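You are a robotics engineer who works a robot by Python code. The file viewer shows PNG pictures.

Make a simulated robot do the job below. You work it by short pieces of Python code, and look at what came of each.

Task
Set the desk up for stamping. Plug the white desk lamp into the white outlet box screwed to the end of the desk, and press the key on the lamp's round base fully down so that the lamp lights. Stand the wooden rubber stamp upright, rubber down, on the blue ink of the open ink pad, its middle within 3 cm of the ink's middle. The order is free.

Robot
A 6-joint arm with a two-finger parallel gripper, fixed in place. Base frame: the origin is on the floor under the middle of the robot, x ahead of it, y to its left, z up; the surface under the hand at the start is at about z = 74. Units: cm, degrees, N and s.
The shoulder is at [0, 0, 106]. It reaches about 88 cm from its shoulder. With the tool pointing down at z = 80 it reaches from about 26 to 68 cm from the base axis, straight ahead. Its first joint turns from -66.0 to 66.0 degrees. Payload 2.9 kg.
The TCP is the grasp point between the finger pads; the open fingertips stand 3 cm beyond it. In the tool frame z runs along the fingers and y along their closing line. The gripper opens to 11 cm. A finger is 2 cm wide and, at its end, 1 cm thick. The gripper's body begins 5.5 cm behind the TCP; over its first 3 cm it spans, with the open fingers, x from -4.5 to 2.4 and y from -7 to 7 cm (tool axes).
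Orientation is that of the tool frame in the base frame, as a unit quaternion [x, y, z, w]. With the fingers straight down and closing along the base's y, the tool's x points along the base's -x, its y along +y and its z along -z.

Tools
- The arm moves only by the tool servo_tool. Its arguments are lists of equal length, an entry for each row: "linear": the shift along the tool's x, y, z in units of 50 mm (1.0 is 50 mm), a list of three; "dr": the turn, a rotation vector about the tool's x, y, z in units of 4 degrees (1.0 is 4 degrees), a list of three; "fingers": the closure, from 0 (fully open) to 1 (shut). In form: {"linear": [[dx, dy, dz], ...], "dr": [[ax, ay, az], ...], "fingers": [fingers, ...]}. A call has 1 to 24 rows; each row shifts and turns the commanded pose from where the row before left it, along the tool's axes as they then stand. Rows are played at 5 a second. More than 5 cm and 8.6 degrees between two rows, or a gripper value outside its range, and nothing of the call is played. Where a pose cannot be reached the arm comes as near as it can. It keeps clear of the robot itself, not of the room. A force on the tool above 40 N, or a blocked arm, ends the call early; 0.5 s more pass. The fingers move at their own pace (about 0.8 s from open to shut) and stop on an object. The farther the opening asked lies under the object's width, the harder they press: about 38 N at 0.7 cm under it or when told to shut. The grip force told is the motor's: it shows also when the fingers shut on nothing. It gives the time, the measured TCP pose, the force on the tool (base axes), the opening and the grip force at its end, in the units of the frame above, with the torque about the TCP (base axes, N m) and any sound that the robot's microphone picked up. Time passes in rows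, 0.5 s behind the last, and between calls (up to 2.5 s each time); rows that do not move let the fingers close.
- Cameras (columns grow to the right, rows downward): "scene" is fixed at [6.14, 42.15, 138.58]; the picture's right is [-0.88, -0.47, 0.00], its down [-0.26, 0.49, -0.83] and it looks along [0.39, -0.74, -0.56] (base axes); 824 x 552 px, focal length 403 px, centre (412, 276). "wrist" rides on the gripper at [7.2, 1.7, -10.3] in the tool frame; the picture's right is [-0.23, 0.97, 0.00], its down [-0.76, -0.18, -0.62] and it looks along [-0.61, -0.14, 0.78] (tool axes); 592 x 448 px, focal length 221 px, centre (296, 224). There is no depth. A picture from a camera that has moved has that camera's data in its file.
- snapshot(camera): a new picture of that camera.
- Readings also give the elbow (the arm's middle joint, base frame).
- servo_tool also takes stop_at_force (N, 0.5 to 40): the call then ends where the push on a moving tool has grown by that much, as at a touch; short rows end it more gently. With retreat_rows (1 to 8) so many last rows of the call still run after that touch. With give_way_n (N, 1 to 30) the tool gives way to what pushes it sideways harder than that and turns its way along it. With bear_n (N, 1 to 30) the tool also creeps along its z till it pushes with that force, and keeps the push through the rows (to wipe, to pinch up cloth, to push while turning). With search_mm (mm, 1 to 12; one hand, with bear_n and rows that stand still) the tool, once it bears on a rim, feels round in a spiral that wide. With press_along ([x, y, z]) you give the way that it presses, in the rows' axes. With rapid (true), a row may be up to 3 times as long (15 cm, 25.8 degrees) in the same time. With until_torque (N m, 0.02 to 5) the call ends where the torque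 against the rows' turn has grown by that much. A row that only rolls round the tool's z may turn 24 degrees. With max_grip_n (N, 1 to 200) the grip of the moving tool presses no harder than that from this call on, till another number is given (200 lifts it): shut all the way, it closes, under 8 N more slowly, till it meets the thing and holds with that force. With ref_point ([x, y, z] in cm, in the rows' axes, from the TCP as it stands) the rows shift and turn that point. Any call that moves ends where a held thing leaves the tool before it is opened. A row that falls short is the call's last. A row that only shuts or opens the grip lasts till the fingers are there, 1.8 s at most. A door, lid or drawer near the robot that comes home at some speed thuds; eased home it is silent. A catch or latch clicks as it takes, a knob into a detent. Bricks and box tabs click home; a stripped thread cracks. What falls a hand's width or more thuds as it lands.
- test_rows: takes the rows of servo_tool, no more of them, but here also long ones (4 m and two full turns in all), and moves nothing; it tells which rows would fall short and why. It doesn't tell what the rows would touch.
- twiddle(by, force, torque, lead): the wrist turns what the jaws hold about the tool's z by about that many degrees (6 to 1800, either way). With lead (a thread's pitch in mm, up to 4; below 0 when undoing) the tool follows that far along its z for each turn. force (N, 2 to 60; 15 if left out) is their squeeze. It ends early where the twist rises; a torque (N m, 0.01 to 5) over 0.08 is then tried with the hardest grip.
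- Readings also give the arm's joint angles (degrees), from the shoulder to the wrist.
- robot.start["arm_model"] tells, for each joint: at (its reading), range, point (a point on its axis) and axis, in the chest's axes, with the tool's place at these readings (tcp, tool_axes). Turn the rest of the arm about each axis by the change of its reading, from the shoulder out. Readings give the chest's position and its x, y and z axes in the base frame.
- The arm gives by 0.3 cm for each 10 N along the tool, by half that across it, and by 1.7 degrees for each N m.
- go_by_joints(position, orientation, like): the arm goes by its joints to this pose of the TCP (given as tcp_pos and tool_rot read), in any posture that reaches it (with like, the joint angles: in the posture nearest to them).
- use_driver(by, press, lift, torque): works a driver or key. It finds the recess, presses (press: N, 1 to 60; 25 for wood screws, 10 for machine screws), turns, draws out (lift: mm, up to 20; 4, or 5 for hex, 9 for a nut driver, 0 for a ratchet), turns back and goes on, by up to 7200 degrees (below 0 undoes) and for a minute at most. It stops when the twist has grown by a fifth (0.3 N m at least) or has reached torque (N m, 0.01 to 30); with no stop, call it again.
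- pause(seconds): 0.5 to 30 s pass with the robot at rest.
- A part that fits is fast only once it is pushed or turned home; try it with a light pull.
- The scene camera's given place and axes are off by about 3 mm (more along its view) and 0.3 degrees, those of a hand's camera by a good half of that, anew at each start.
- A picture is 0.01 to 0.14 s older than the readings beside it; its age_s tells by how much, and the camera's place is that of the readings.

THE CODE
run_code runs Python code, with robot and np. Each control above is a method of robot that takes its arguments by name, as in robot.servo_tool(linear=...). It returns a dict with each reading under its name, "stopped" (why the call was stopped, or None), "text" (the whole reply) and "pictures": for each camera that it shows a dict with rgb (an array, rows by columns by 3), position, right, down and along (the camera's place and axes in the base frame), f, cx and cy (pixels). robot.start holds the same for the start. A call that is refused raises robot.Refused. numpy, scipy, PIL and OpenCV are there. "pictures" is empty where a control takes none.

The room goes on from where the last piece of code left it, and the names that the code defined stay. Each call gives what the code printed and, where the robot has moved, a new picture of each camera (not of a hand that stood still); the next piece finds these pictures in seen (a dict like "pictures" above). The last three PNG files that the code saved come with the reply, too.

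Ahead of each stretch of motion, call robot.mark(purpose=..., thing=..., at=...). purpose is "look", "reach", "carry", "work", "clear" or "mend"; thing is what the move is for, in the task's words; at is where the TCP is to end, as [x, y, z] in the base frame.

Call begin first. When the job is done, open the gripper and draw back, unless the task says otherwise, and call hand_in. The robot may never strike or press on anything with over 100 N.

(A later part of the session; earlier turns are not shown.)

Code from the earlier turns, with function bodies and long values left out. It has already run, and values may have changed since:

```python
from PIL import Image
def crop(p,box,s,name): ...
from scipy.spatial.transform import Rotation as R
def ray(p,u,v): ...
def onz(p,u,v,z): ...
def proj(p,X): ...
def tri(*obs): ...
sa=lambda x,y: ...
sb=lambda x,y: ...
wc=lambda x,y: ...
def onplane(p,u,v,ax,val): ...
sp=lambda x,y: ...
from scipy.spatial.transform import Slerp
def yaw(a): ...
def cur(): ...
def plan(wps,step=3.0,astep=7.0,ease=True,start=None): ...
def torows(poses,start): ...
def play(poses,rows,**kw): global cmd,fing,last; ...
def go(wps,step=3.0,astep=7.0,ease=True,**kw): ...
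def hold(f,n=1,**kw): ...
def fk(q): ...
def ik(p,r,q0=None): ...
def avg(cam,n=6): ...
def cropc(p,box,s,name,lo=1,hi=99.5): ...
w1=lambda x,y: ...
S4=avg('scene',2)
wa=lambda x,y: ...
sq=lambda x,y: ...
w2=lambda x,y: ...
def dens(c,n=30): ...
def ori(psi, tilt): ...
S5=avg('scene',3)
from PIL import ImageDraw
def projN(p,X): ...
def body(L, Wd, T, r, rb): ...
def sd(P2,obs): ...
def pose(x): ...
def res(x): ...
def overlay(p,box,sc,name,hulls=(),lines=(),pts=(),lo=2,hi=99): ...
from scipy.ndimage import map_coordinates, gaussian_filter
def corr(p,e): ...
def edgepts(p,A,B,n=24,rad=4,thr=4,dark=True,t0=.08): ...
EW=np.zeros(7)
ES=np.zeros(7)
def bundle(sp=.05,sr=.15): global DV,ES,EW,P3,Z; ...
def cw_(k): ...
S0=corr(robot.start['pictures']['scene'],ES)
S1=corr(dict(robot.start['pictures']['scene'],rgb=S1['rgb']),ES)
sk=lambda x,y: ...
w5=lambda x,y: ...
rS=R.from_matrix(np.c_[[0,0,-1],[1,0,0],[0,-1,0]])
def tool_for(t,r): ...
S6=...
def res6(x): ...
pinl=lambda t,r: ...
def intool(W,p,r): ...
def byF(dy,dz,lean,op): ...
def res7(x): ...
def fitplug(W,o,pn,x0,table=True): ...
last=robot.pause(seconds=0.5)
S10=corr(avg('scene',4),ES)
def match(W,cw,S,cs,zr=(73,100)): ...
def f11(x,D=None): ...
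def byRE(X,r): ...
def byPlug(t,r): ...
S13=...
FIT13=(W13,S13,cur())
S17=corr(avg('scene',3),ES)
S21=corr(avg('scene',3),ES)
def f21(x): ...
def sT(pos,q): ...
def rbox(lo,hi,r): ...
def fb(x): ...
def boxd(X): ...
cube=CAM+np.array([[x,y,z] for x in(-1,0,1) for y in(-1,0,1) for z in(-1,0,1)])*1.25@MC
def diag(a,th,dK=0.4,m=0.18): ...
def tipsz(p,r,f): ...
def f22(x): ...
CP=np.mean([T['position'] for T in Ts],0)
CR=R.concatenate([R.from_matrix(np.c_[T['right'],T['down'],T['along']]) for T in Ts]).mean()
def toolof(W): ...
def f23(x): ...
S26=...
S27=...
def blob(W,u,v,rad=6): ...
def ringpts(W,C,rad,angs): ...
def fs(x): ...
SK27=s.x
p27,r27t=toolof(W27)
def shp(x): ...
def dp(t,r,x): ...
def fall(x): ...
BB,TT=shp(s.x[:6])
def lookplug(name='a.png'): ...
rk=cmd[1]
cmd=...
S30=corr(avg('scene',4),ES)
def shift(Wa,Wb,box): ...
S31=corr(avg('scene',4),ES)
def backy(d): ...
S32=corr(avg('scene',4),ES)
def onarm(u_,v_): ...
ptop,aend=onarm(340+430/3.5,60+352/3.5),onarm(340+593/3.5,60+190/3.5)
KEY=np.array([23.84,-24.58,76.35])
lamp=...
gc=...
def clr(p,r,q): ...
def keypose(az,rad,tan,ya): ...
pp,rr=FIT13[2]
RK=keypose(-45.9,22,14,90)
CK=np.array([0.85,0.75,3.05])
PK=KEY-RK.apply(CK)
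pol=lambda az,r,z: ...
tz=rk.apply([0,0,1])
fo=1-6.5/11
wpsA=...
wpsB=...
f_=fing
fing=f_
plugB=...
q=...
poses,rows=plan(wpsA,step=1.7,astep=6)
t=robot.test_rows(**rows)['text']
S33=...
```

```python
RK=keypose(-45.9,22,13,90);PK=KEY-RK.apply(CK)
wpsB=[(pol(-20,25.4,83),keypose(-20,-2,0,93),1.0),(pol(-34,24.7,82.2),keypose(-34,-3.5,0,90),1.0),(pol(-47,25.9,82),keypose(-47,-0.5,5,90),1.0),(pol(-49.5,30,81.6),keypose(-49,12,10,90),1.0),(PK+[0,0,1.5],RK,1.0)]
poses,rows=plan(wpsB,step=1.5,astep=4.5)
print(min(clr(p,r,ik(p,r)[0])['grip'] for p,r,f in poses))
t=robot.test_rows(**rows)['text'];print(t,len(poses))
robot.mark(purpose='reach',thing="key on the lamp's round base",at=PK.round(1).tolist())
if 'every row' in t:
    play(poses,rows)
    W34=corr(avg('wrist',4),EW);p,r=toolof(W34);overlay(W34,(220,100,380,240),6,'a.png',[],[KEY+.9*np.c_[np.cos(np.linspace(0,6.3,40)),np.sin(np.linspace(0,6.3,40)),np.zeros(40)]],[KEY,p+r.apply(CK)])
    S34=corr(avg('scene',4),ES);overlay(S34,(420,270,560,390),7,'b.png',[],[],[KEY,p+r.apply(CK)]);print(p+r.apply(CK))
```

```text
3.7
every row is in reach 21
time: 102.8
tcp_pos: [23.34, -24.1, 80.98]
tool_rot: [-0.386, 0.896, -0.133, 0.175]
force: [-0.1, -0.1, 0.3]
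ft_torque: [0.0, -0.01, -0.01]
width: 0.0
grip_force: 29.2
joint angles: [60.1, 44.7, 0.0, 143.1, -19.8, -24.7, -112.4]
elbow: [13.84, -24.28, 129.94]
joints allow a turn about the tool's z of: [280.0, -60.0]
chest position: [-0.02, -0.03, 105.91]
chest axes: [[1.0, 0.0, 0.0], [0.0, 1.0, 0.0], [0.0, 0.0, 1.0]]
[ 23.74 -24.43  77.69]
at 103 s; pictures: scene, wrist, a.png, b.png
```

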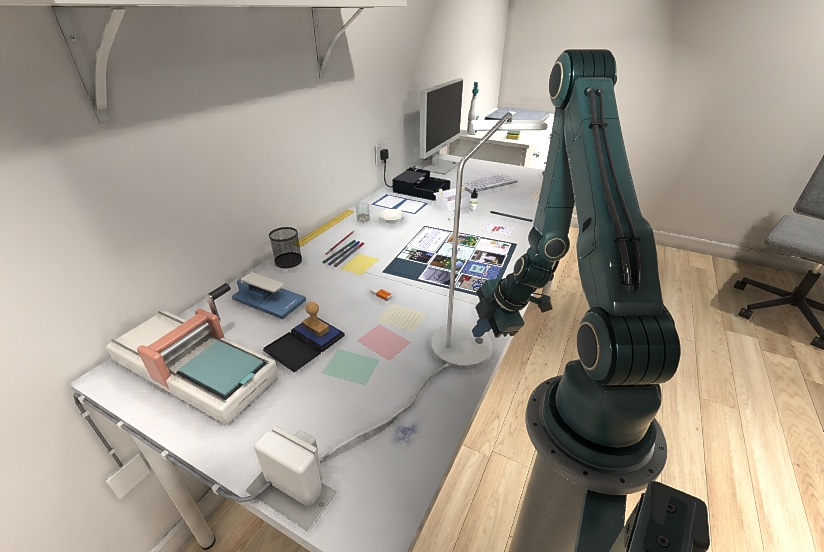

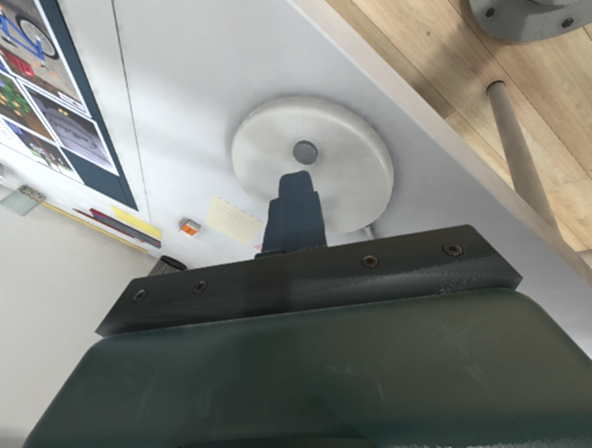

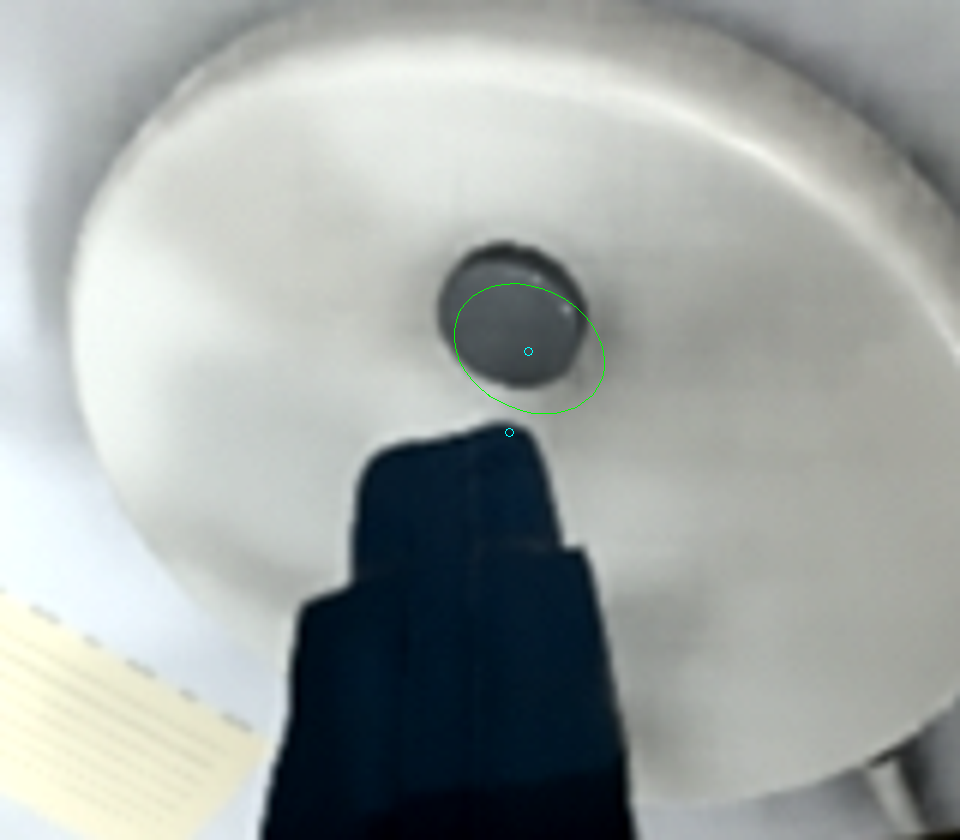

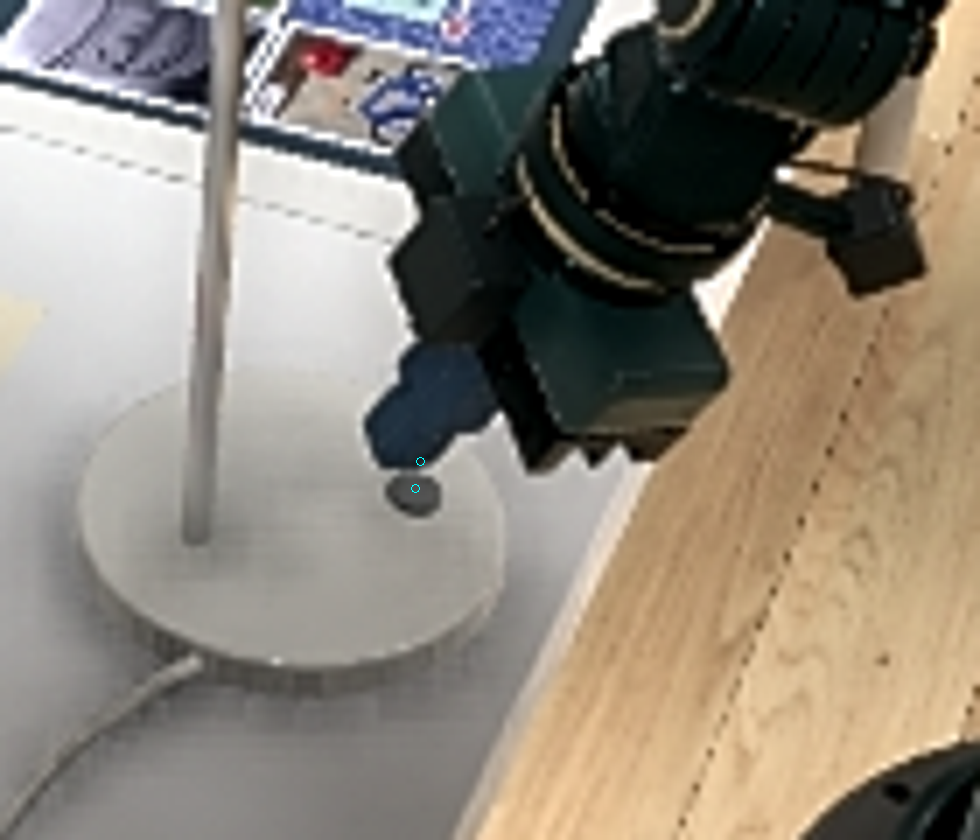

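```python
K2,e=tri((W34,305.3,153.7),(S34,479.0,340.4));print(K2,e)
p,r=toolof(W34);d=K2-(p+r.apply([0.8,0.7,3.1]));print(d)
robot.mark(purpose='work',thing="key on the lamp's round base",at=(cmd[0]+d-[0,0,0.3]).round(1).tolist())
c0=cmd[0].copy();pm0=cur()[0]
go([(c0+d+[0,0,0.6],RK),(c0+d-[0,0,1.1],RK)],step=0.16,ease=False,stop_at_force=12)
if last['stopped']: cmd=[np.r_[(c0+d)[:2],cur()[0][2]],RK]
W35=corr(avg('wrist',4),EW);p,r=toolof(W35);print(p+r.apply([0.8,0.7,3.1]));overlay(W35,(220,100,380,240),6,'a.png')
```

```text
[ 24.   -24.86  75.9 ] [0.01, 0.01]
[ 0.17 -0.43 -1.77]
time: 106.6
tcp_pos: [23.67, -24.55, 79.11]
tool_rot: [-0.386, 0.896, -0.133, 0.175]
force: [0.9, -0.8, 4.6]
ft_torque: [0.01, -0.04, 0.01]
width: 0.0
grip_force: 29.9
joint angles: [60.2, 48.5, 0.0, 141.3, -20.2, -26.6, -113.3]
elbow: [14.46, -25.37, 128.25]
joints allow a turn about the tool's z of: [280.0, -60.0]
chest position: [-0.02, -0.03, 105.91]
chest axes: [[1.0, 0.0, 0.0], [0.0, 1.0, 0.0], [0.0, 0.0, 1.0]]
heard: click
stopped in row 16: the force on the tool changed by as much as was asked; the commanded pose now lies on the row's line, as far along as the tool got
[ 24.05 -24.89  75.91]
at 107 s; pictures: scene, wrist, a.png
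```

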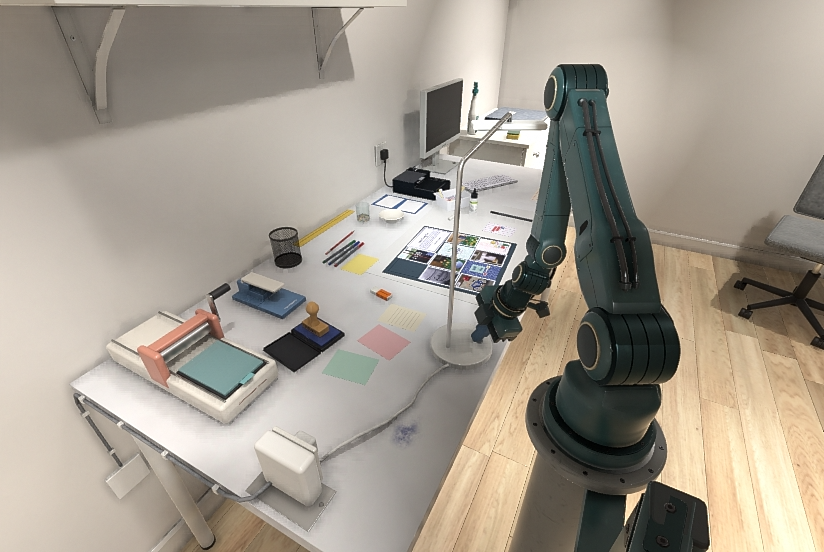

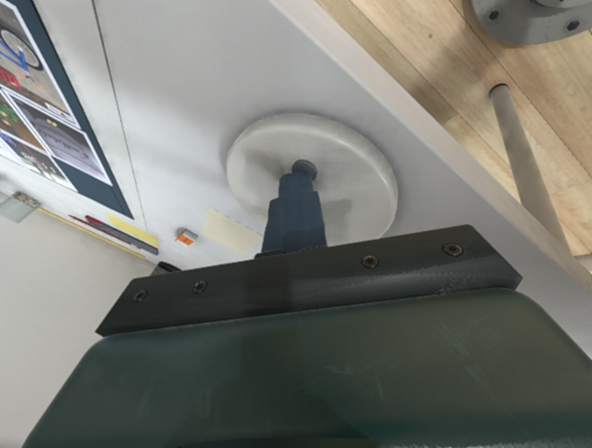

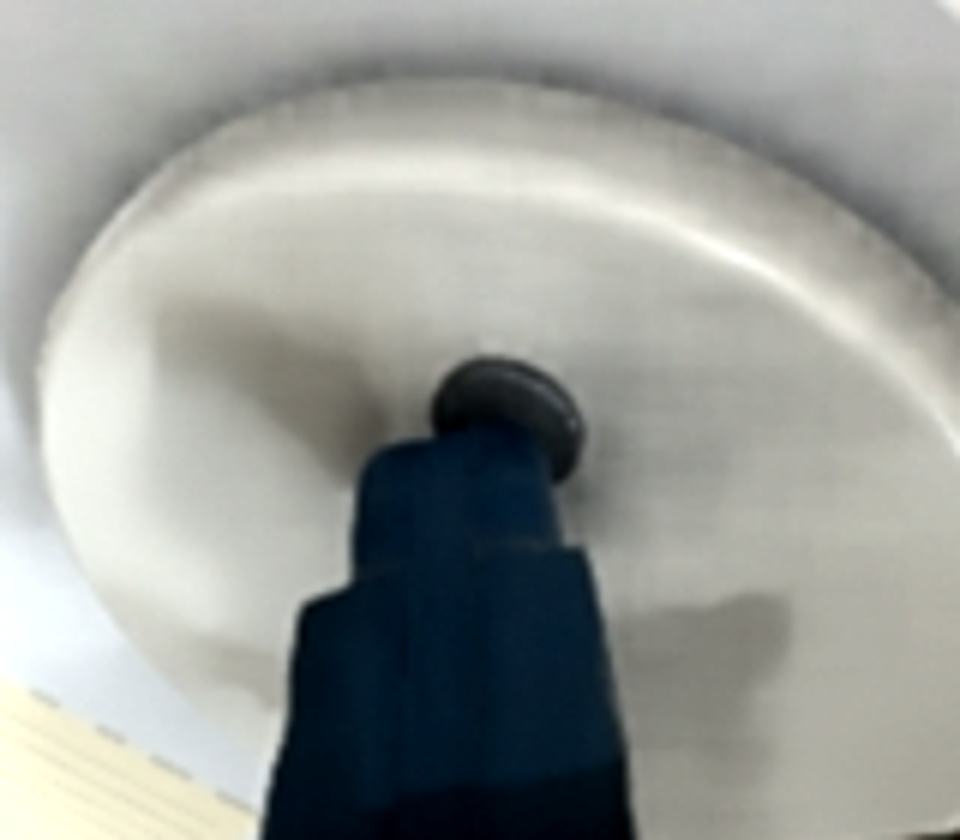

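```python
S35=corr(avg('scene',4),ES)
def ratio(A_,B_,name):
    a=gaussian_filter(A_['rgb'].astype(float),(1,1,0));b=gaussian_filter(B_['rgb'].astype(float),(1,1,0));q=(b+5)/(a+5);m=np.median(q,axis=(0,1));print('median',m)
    Image.fromarray(np.clip(128+(q/m-1)*800,0,255).astype(np.uint8)).resize((1236,828)).save(name)
ratio(S34,S35,'a.png')
Image.fromarray(np.concatenate([S34['rgb'][100:150,455:565],S35['rgb'][100:150,455:565]],0)).resize((990,900),Image.BICUBIC).save('b.png')
```

```text
median [1.02 1.01 1.01]
at 107 s; pictures: a.png, b.png
```

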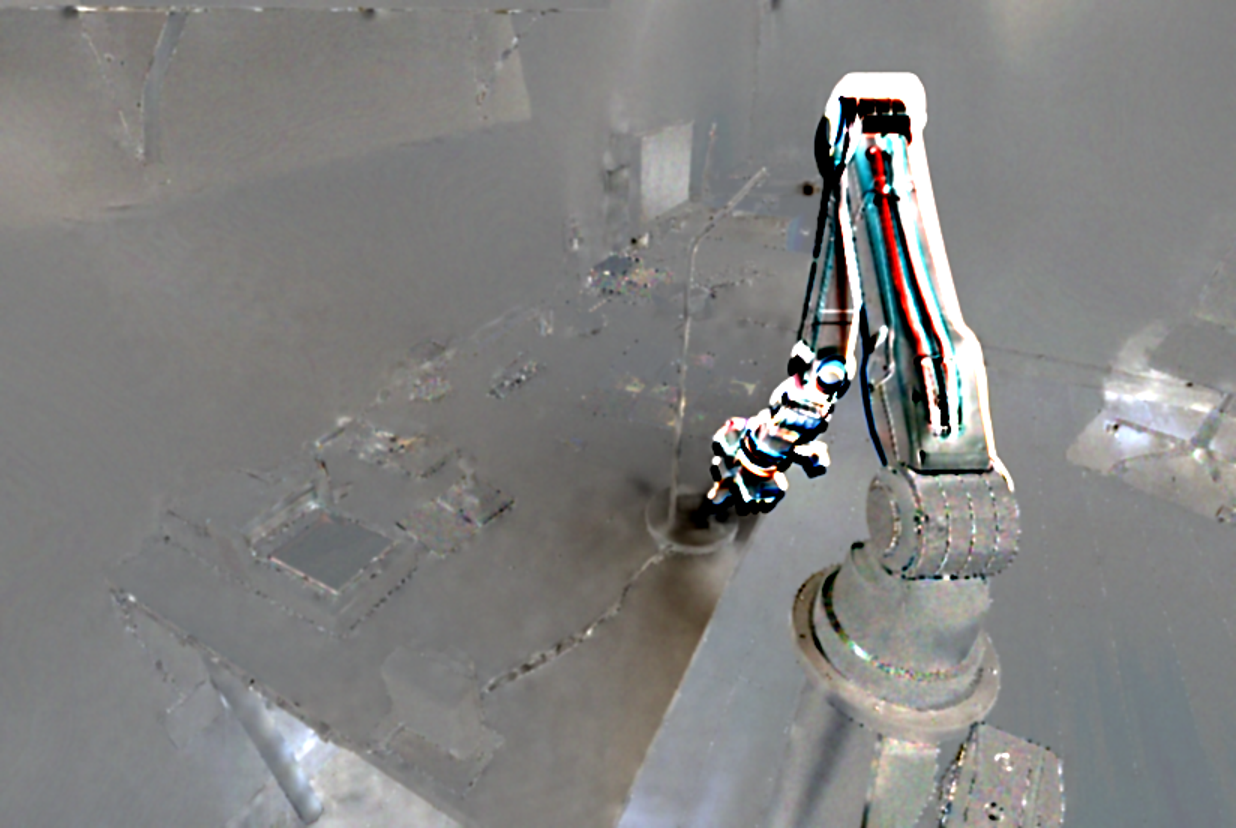

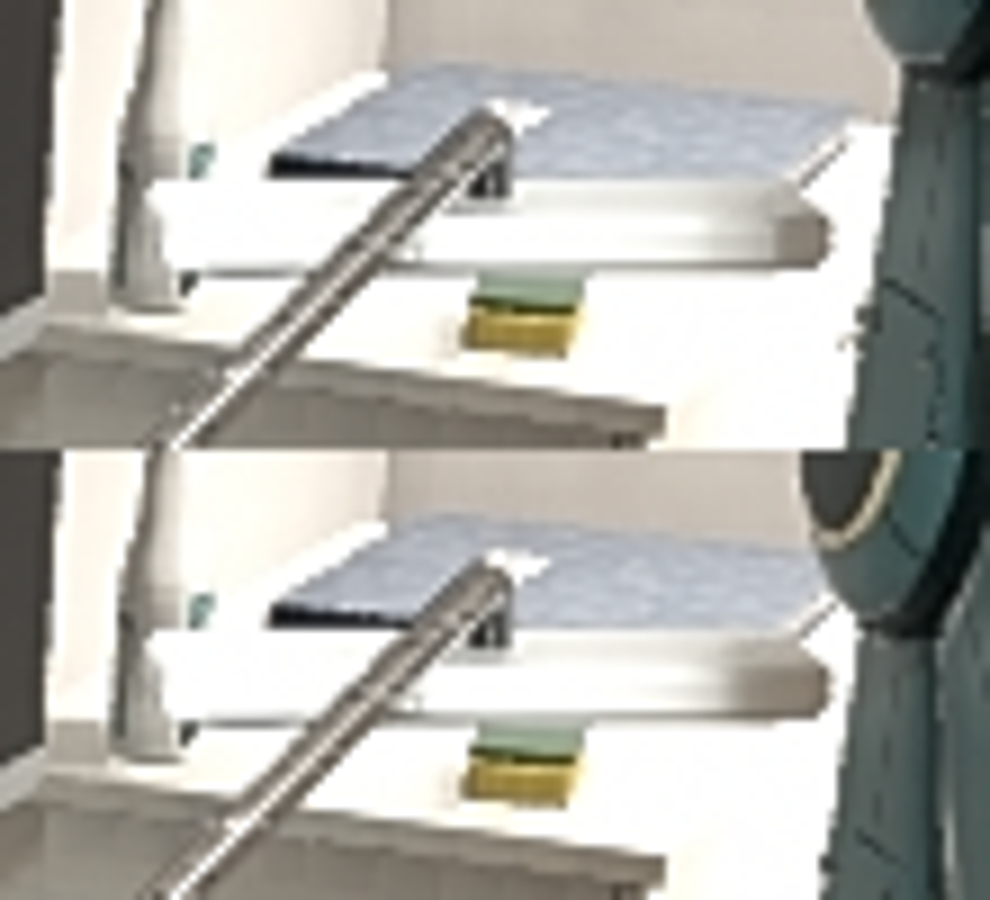

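```python
robot.mark(purpose='clear',thing="key on the lamp's round base",at=(cmd[0]+[-0.6,0,2.0]).round(1).tolist())
PRESS=cmd[0].copy()
go([(cmd[0]+[0,0,0.8],RK),(c0,RK)],step=0.6)
W36=corr(avg('wrist',4),EW);S36=corr(avg('scene',4),ES);ratio(S34,S36,'a.png')
overlay(W36,(220,100,380,240),6,'c.png')
Image.fromarray(np.concatenate([S34['rgb'][100:150,455:565],S36['rgb'][100:150,455:565]],0)).resize((990,900),Image.BICUBIC).save('b.png')
```

```text
time: 108.1
tcp_pos: [23.37, -24.09, 80.77]
tool_rot: [-0.386, 0.896, -0.133, 0.175]
force: [0.7, -0.1, 0.0]
ft_torque: [0.03, -0.01, -0.03]
width: 0.0
grip_force: 29.4
joint angles: [60.1, 44.8, 0.0, 143.1, -19.8, -24.7, -112.4]
elbow: [14.14, -24.07, 129.69]
joints allow a turn about the tool's z of: [280.0, -60.0]
chest position: [-0.02, -0.03, 105.91]
chest axes: [[1.0, 0.0, 0.0], [0.0, 1.0, 0.0], [0.0, 0.0, 1.0]]
median [1.02 1.01 1.01]
at 108 s; pictures: scene, wrist, a.png, c.png, b.png
```

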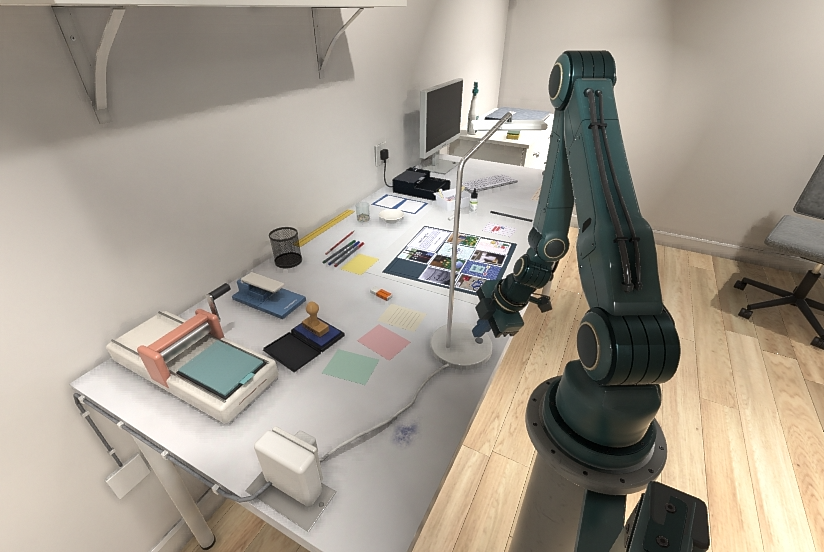

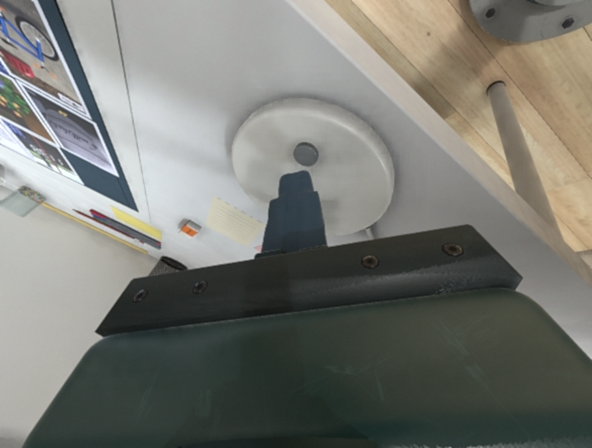

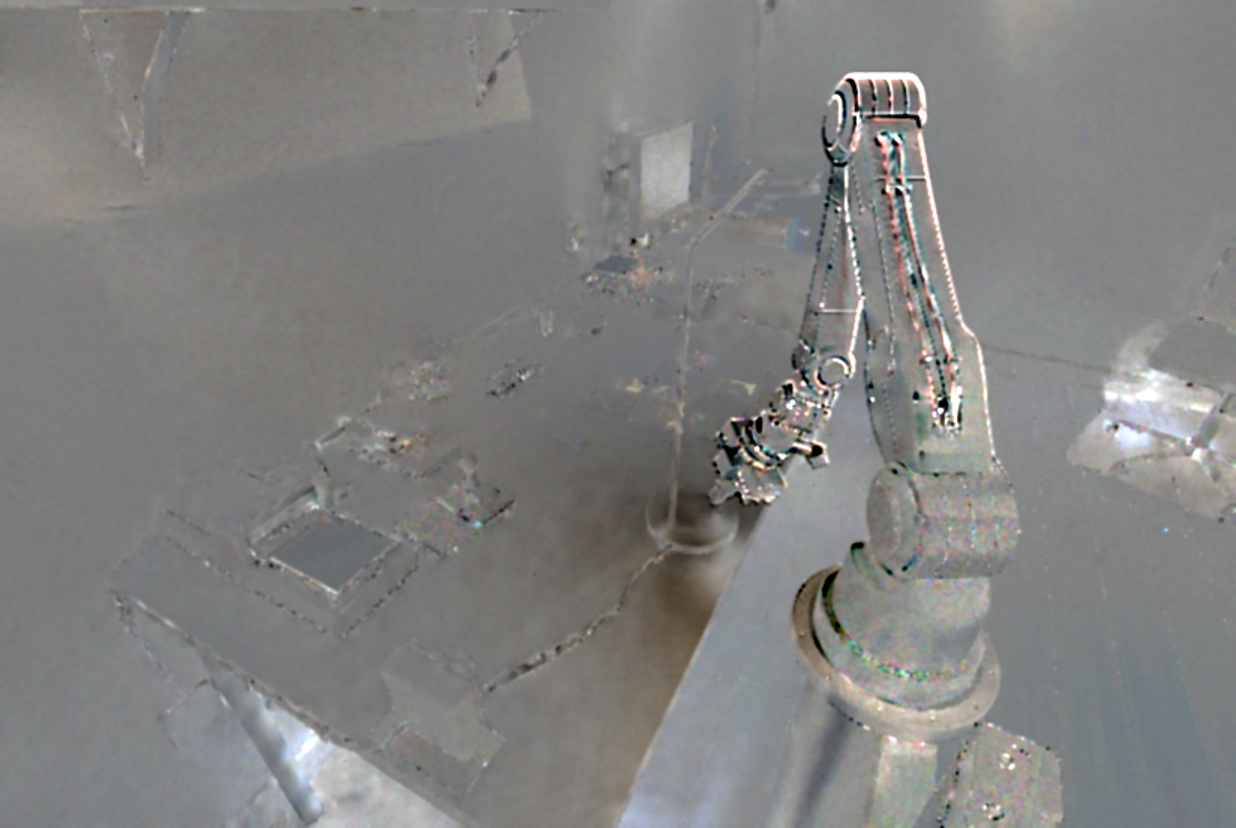

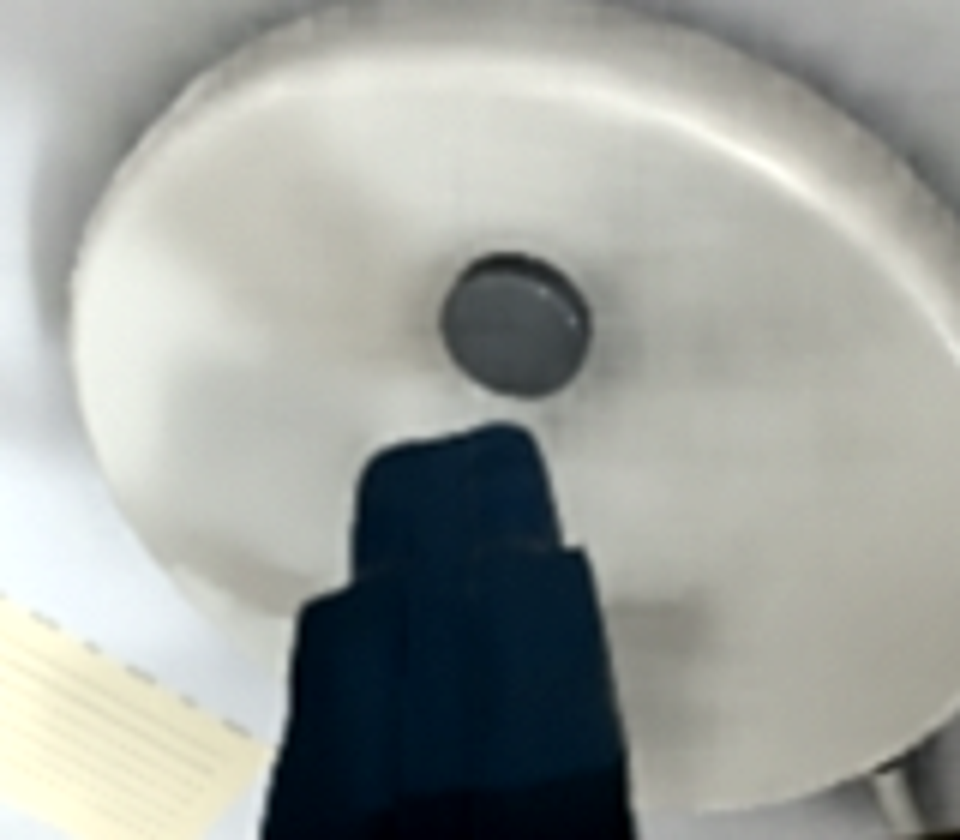

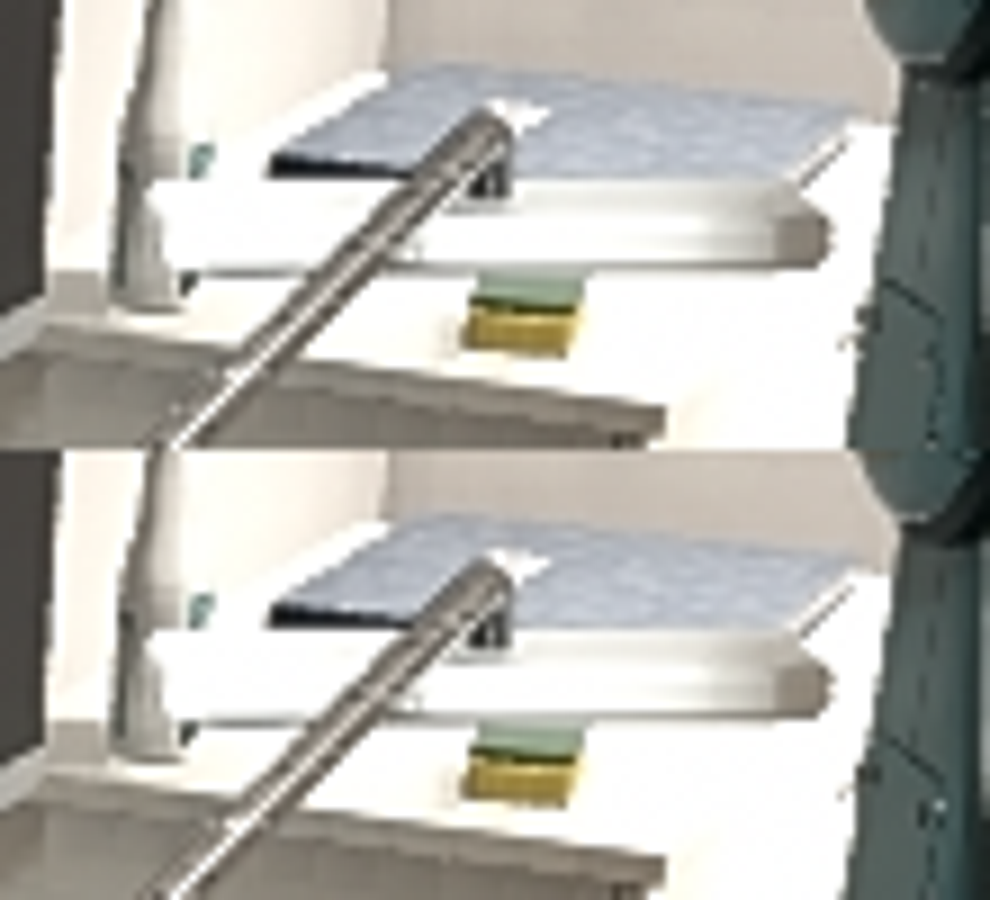

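```python
seq=dict(S0=S0,S1=S1,S4=S4,S5=S5,S6=S6,S10=S10,S13=S13,S17=S17,S21=S21,S26=S26,S27=S27,S30=S30,S31=S31,S32=S32,S33=S33,S34=S34,S35=S35,S36=S36)
for k,S in seq.items():
    a=S['rgb'].astype(float);ref=a[60:200,700:780].mean((0,1))
    print(k,(a[255:285,745:790].mean((0,1))/ref).round(3)*100,(a[485:520,200:235].mean((0,1))/ref).round(3)*100,(a[250:300,470:490].mean((0,1))/ref).round(3)*100)
Image.fromarray(np.concatenate([S34['rgb'][140:370,430:600],S36['rgb'][140:370,430:600]],1)).resize((1360,920),Image.BICUBIC).save('b.png')
Image.fromarray(np.concatenate([W34['rgb'][:300],W36['rgb'][:300]],0)).resize((1066,1080),Image.BICUBIC).save('c.png')
```

```text
S0 [46.4 42.  36.2] [67.9 65.2 61.6] [ 82.4  89.1 104.2]
S1 [46.5 42.1 36.3] [68.3 65.5 61.8] [71.5 76.5 88.6]
S4 [46.5 42.  36.3] [68.1 65.3 61.6] [64.7 72.1 83.4]
S5 [46.5 42.  36.3] [68.4 65.6 61.9] [77.  82.8 96.6]
S6 [46.6 42.1 36.4] [68.4 65.6 61.9] [72.5 77.6 90.1]
S10 [46.6 42.1 36.4] [68.4 65.6 62. ] [77.5 83.5 97.5]
S13 [46.3 41.9 36.1] [68.1 65.3 61.7] [71.1 76.1 88.1]
S17 [46.6 42.1 36.4] [68.5 65.7 62.1] [72.4 77.5 89.9]
S21 [46.5 42.  36.3] [68.4 65.6 61.9] [73.6 79.  91.8]
S26 [46.6 42.1 36.4] [68.5 65.7 62. ] [72.8 77.9 90.4]
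S27 [46.4 42.  36.3] [68.1 65.3 61.7] [61.9 69.9 80.9]
S30 [46.2 41.7 36. ] [68.5 65.7 62.1] [51.3 61.6 68.3]
S31 [42.  37.9 32.4] [64.7 62.  58.4] [52.7 63.5 70.6]
S32 [42.3 38.1 32.6] [64.  61.3 57.6] [52.7 63.5 70.6]
S33 [42.2 38.  32.5] [64.5 61.7 58. ] [78.1 84.2 98.4]
S34 [42.2 38.  32.5] [63.9 61.1 57.4] [76.6 84.7 99.3]
S35 [46.3 41.9 36.1] [67.9 65.1 61.4] [75.5 83.  97.1]
S36 [46.5 42.  36.3] [68.1 65.3 61.7] [73.9 81.6 95.6]
at 108 s; pictures: b.png, c.png
```

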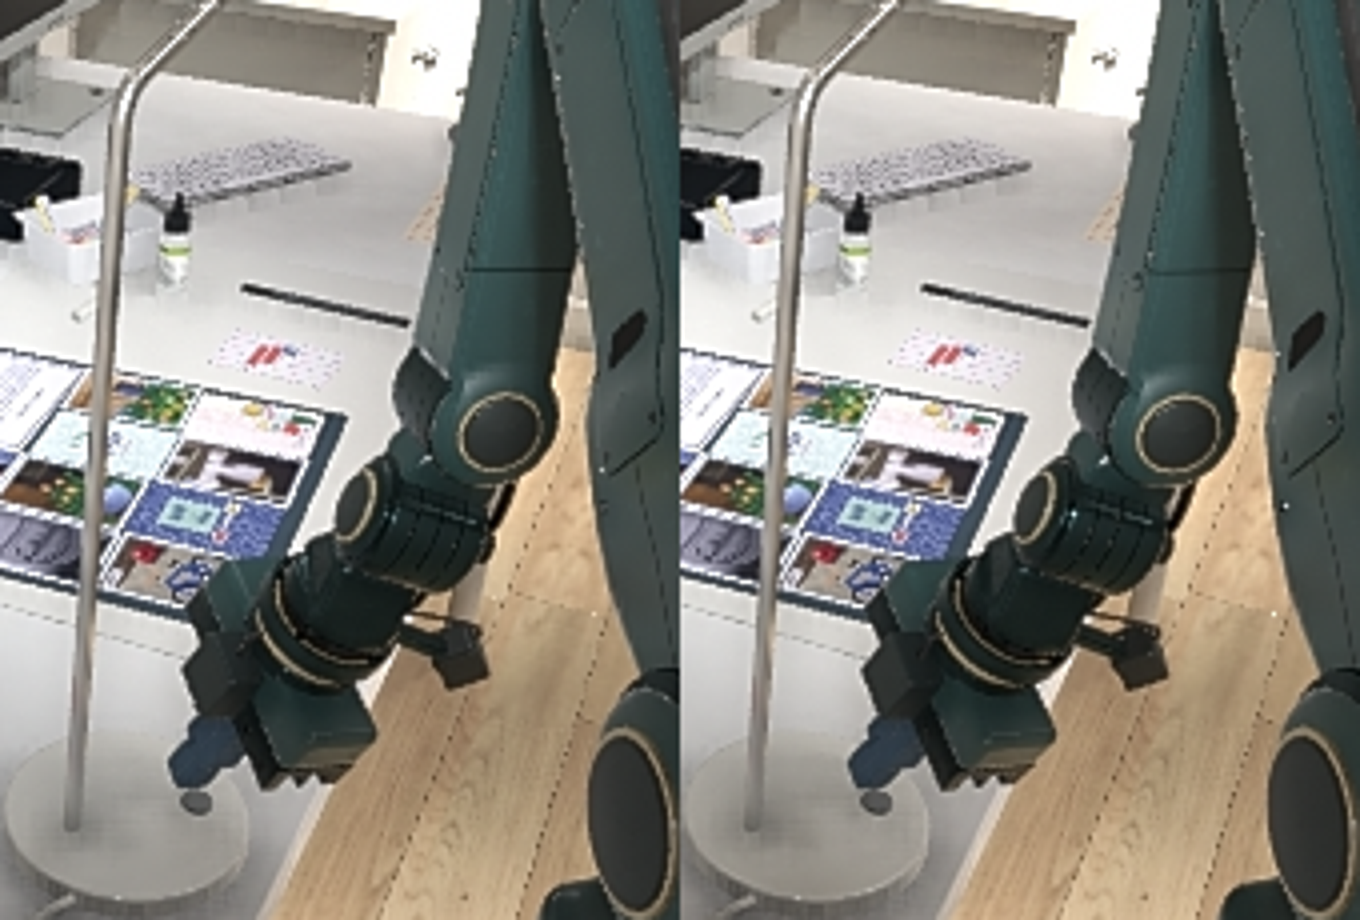

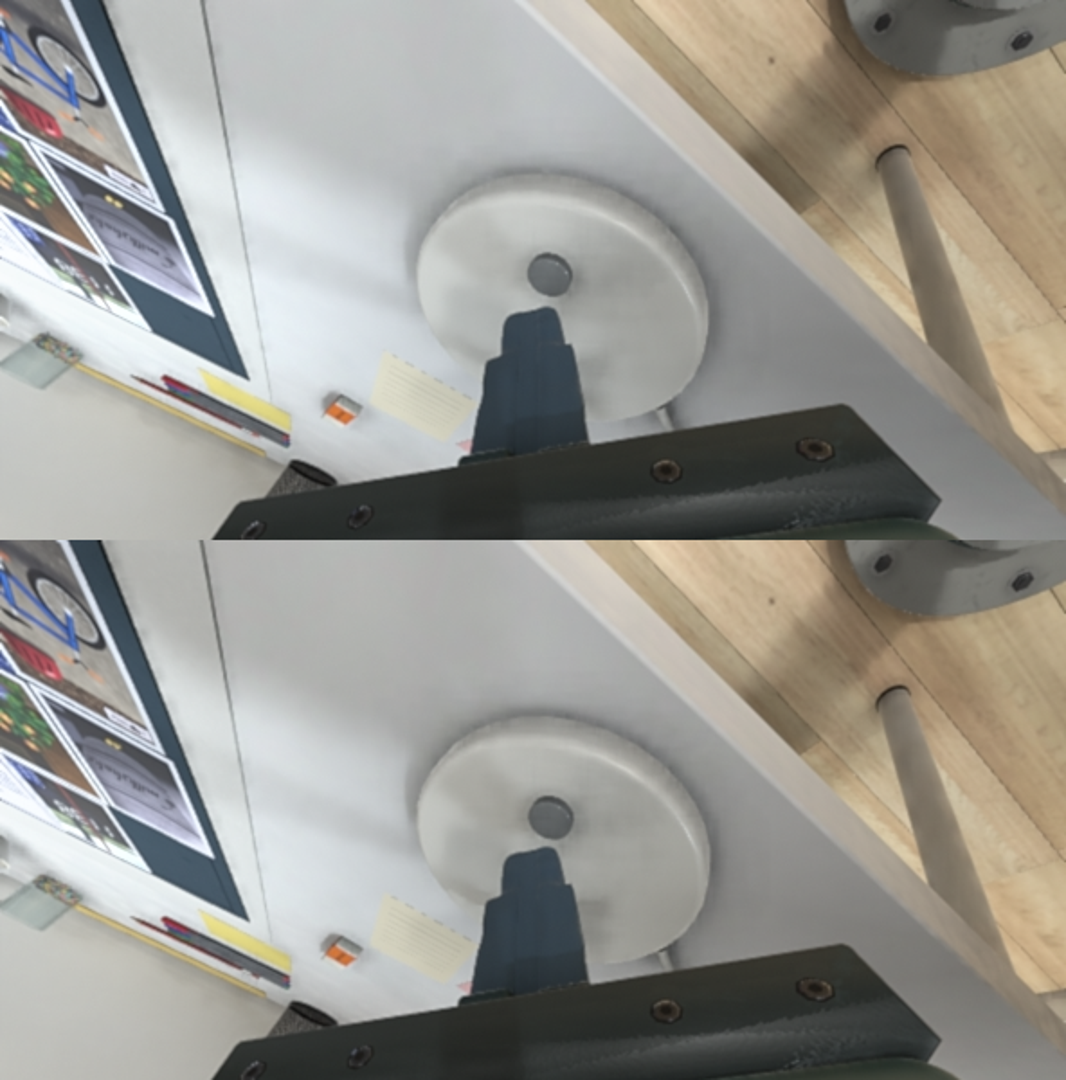

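```python
ratio(S30,S31,'a.png');ratio(S0,S36,'b.png');ratio(S0,S34,'c.png')
```

```text
median [0.98 0.98 0.99]
median [1. 1. 1.]
median [0.99 0.99 0.99]
at 108 s; pictures: a.png, b.png, c.png
```

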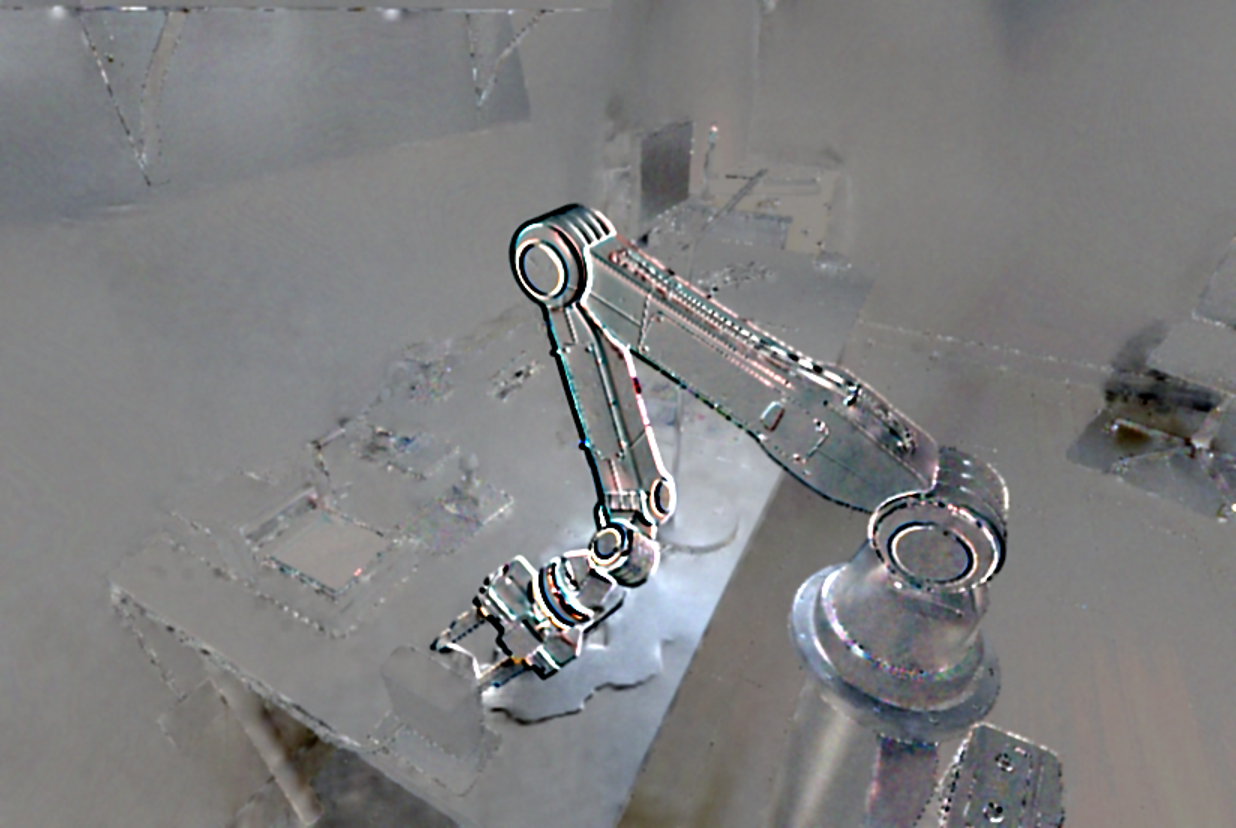

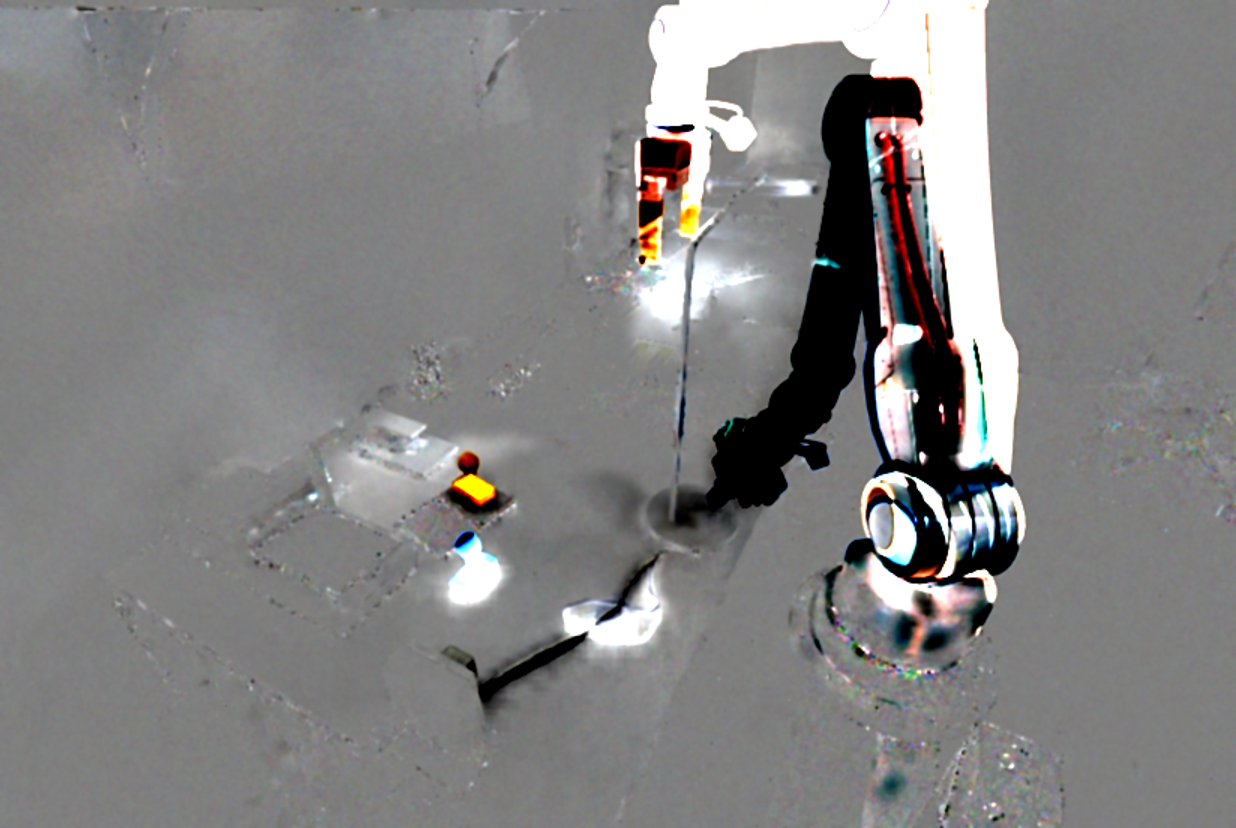

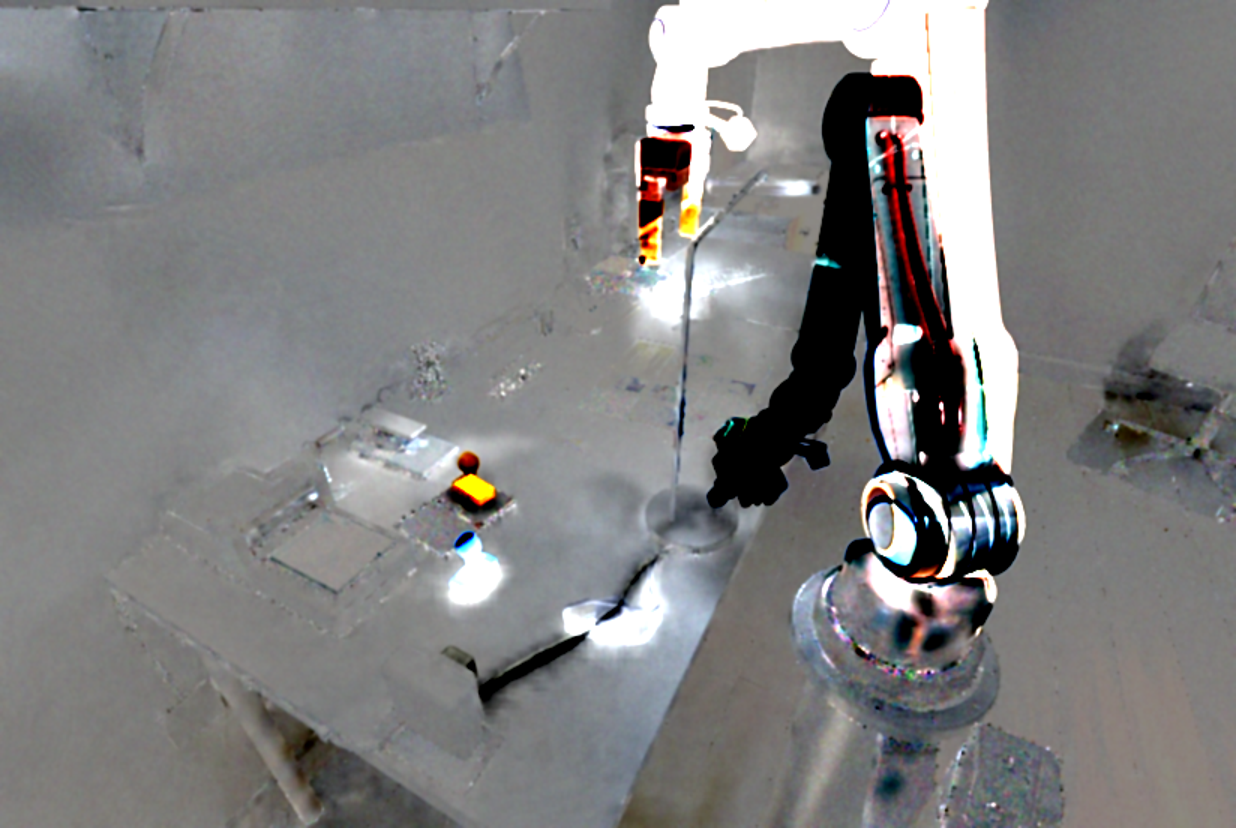

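```python
HEAD=np.array([[30.5,-34.5,119.3],[26.5,-36.3,119.3],[22.5,-38,119.3]])
mask=Image.new('L',(592,448),0);ImageDraw.Draw(mask).polygon([(10,448),(85,335),(120,272),(160,258),(195,185),(235,185),(235,245),(370,225),(365,145),(410,145),(490,215),(545,270),(592,360),(592,448)],fill=1);mask=np.array(mask)
def camof(p,r):
    M=(r*CR).as_matrix();return dict(position=p+r.apply(CP),right=M[:,0],down=M[:,1],along=M[:,2],f=221.3,cx=296,cy=224)
q0=np.array(last['joint angles']);cand=[]
for d2 in range(0,-36,-5):
  for d5 in(-10,0,10,20):
    for d6 in range(0,-41,-5):
      for d7 in range(-30,41,10):
        q=q0+[0,d2,0,0,d5,d6,d7];p,r,_=fk(q);c=camof(p,r)
        if ((HEAD-c['position'])@c['along']).min()<1:continue
        uv=projN(c,HEAD)
        if not((uv>[12,12]).all() and (uv<[580,436]).all()) or mask[uv[:,1].astype(int),uv[:,0].astype(int)].any():continue
        cand.append((np.linalg.norm(p-cmd[0])+0.2*np.degrees((r*cmd[1].inv()).magnitude()),q,p,r,uv))
cand.sort(key=lambda a:a[0])
for c in cand[:6]:print(round(c[0],1),c[1],c[2],c[3].apply([0,0,1]),c[4].round(0).tolist(),clr(c[2],c[3],c[1]))
```

```text
43.9 [  60.1    9.8    0.   143.1    0.2  -44.7 -122.4] [ 22.37 -39.11 108.81] [ 0.47 -0.82 -0.31] [[93.0, 315.0], [72.0, 279.0], [35.0, 219.0]] {'fore': 17.8, 'wrist': 12.5, 'grip': 3.9, 'cam': 9.4, 'camz': 113.2, 'camr': 31.4}
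44.8 [  60.1    9.8    0.   143.1    0.2  -44.7 -132.4] [ 22.37 -39.11 108.81] [ 0.47 -0.82 -0.31] [[56.0, 294.0], [42.0, 251.0], [17.0, 179.0]] {'fore': 17.8, 'wrist': 12.5, 'grip': 4.2, 'cam': 8.1, 'camz': 114.3, 'camr': 31.4}
45.9 [  60.1    9.8    0.   143.1  -19.8  -49.7 -132.4] [ 28.01 -35.83 111.5 ] [ 0.67 -0.72 -0.19] [[156.0, 236.0], [127.0, 185.0], [62.0, 75.0]] {'fore': 17.8, 'wrist': 10.6, 'grip': 2.8, 'cam': 6.2, 'camz': 113.7, 'camr': 32.3}
46.2 [  60.1    9.8    0.   143.1   -9.8  -49.7 -132.4] [ 25.42 -37.76 110.74] [ 0.58 -0.79 -0.22] [[130.0, 263.0], [115.0, 220.0], [85.0, 140.0]] {'fore': 17.8, 'wrist': 12.1, 'grip': 2.8, 'cam': 6.9, 'camz': 114.2, 'camr': 32.2}
46.6 [  60.1   14.8    0.   143.1  -19.8  -59.7 -132.4] [ 27.76 -37.33 110.81] [ 0.64 -0.76 -0.11] [[145.0, 257.0], [111.0, 211.0], [38.0, 116.0]] {'fore': 16.9, 'wrist': 11.5, 'grip': 3.0, 'cam': 7.2, 'camz': 112.1, 'camr': 33.7}
46.9 [  60.1    9.8    0.   143.1  -19.8  -49.7 -142.4] [ 28.01 -35.83 111.5 ] [ 0.67 -0.72 -0.19] [[144.0, 216.0], [128.0, 158.0], [91.0, 25.0]] {'fore': 17.8, 'wrist': 10.6, 'grip': 2.8, 'cam': 5.1, 'camz': 114.8, 'camr': 32.3}
at 108 s; pictures: none, as the robot has not moved
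```

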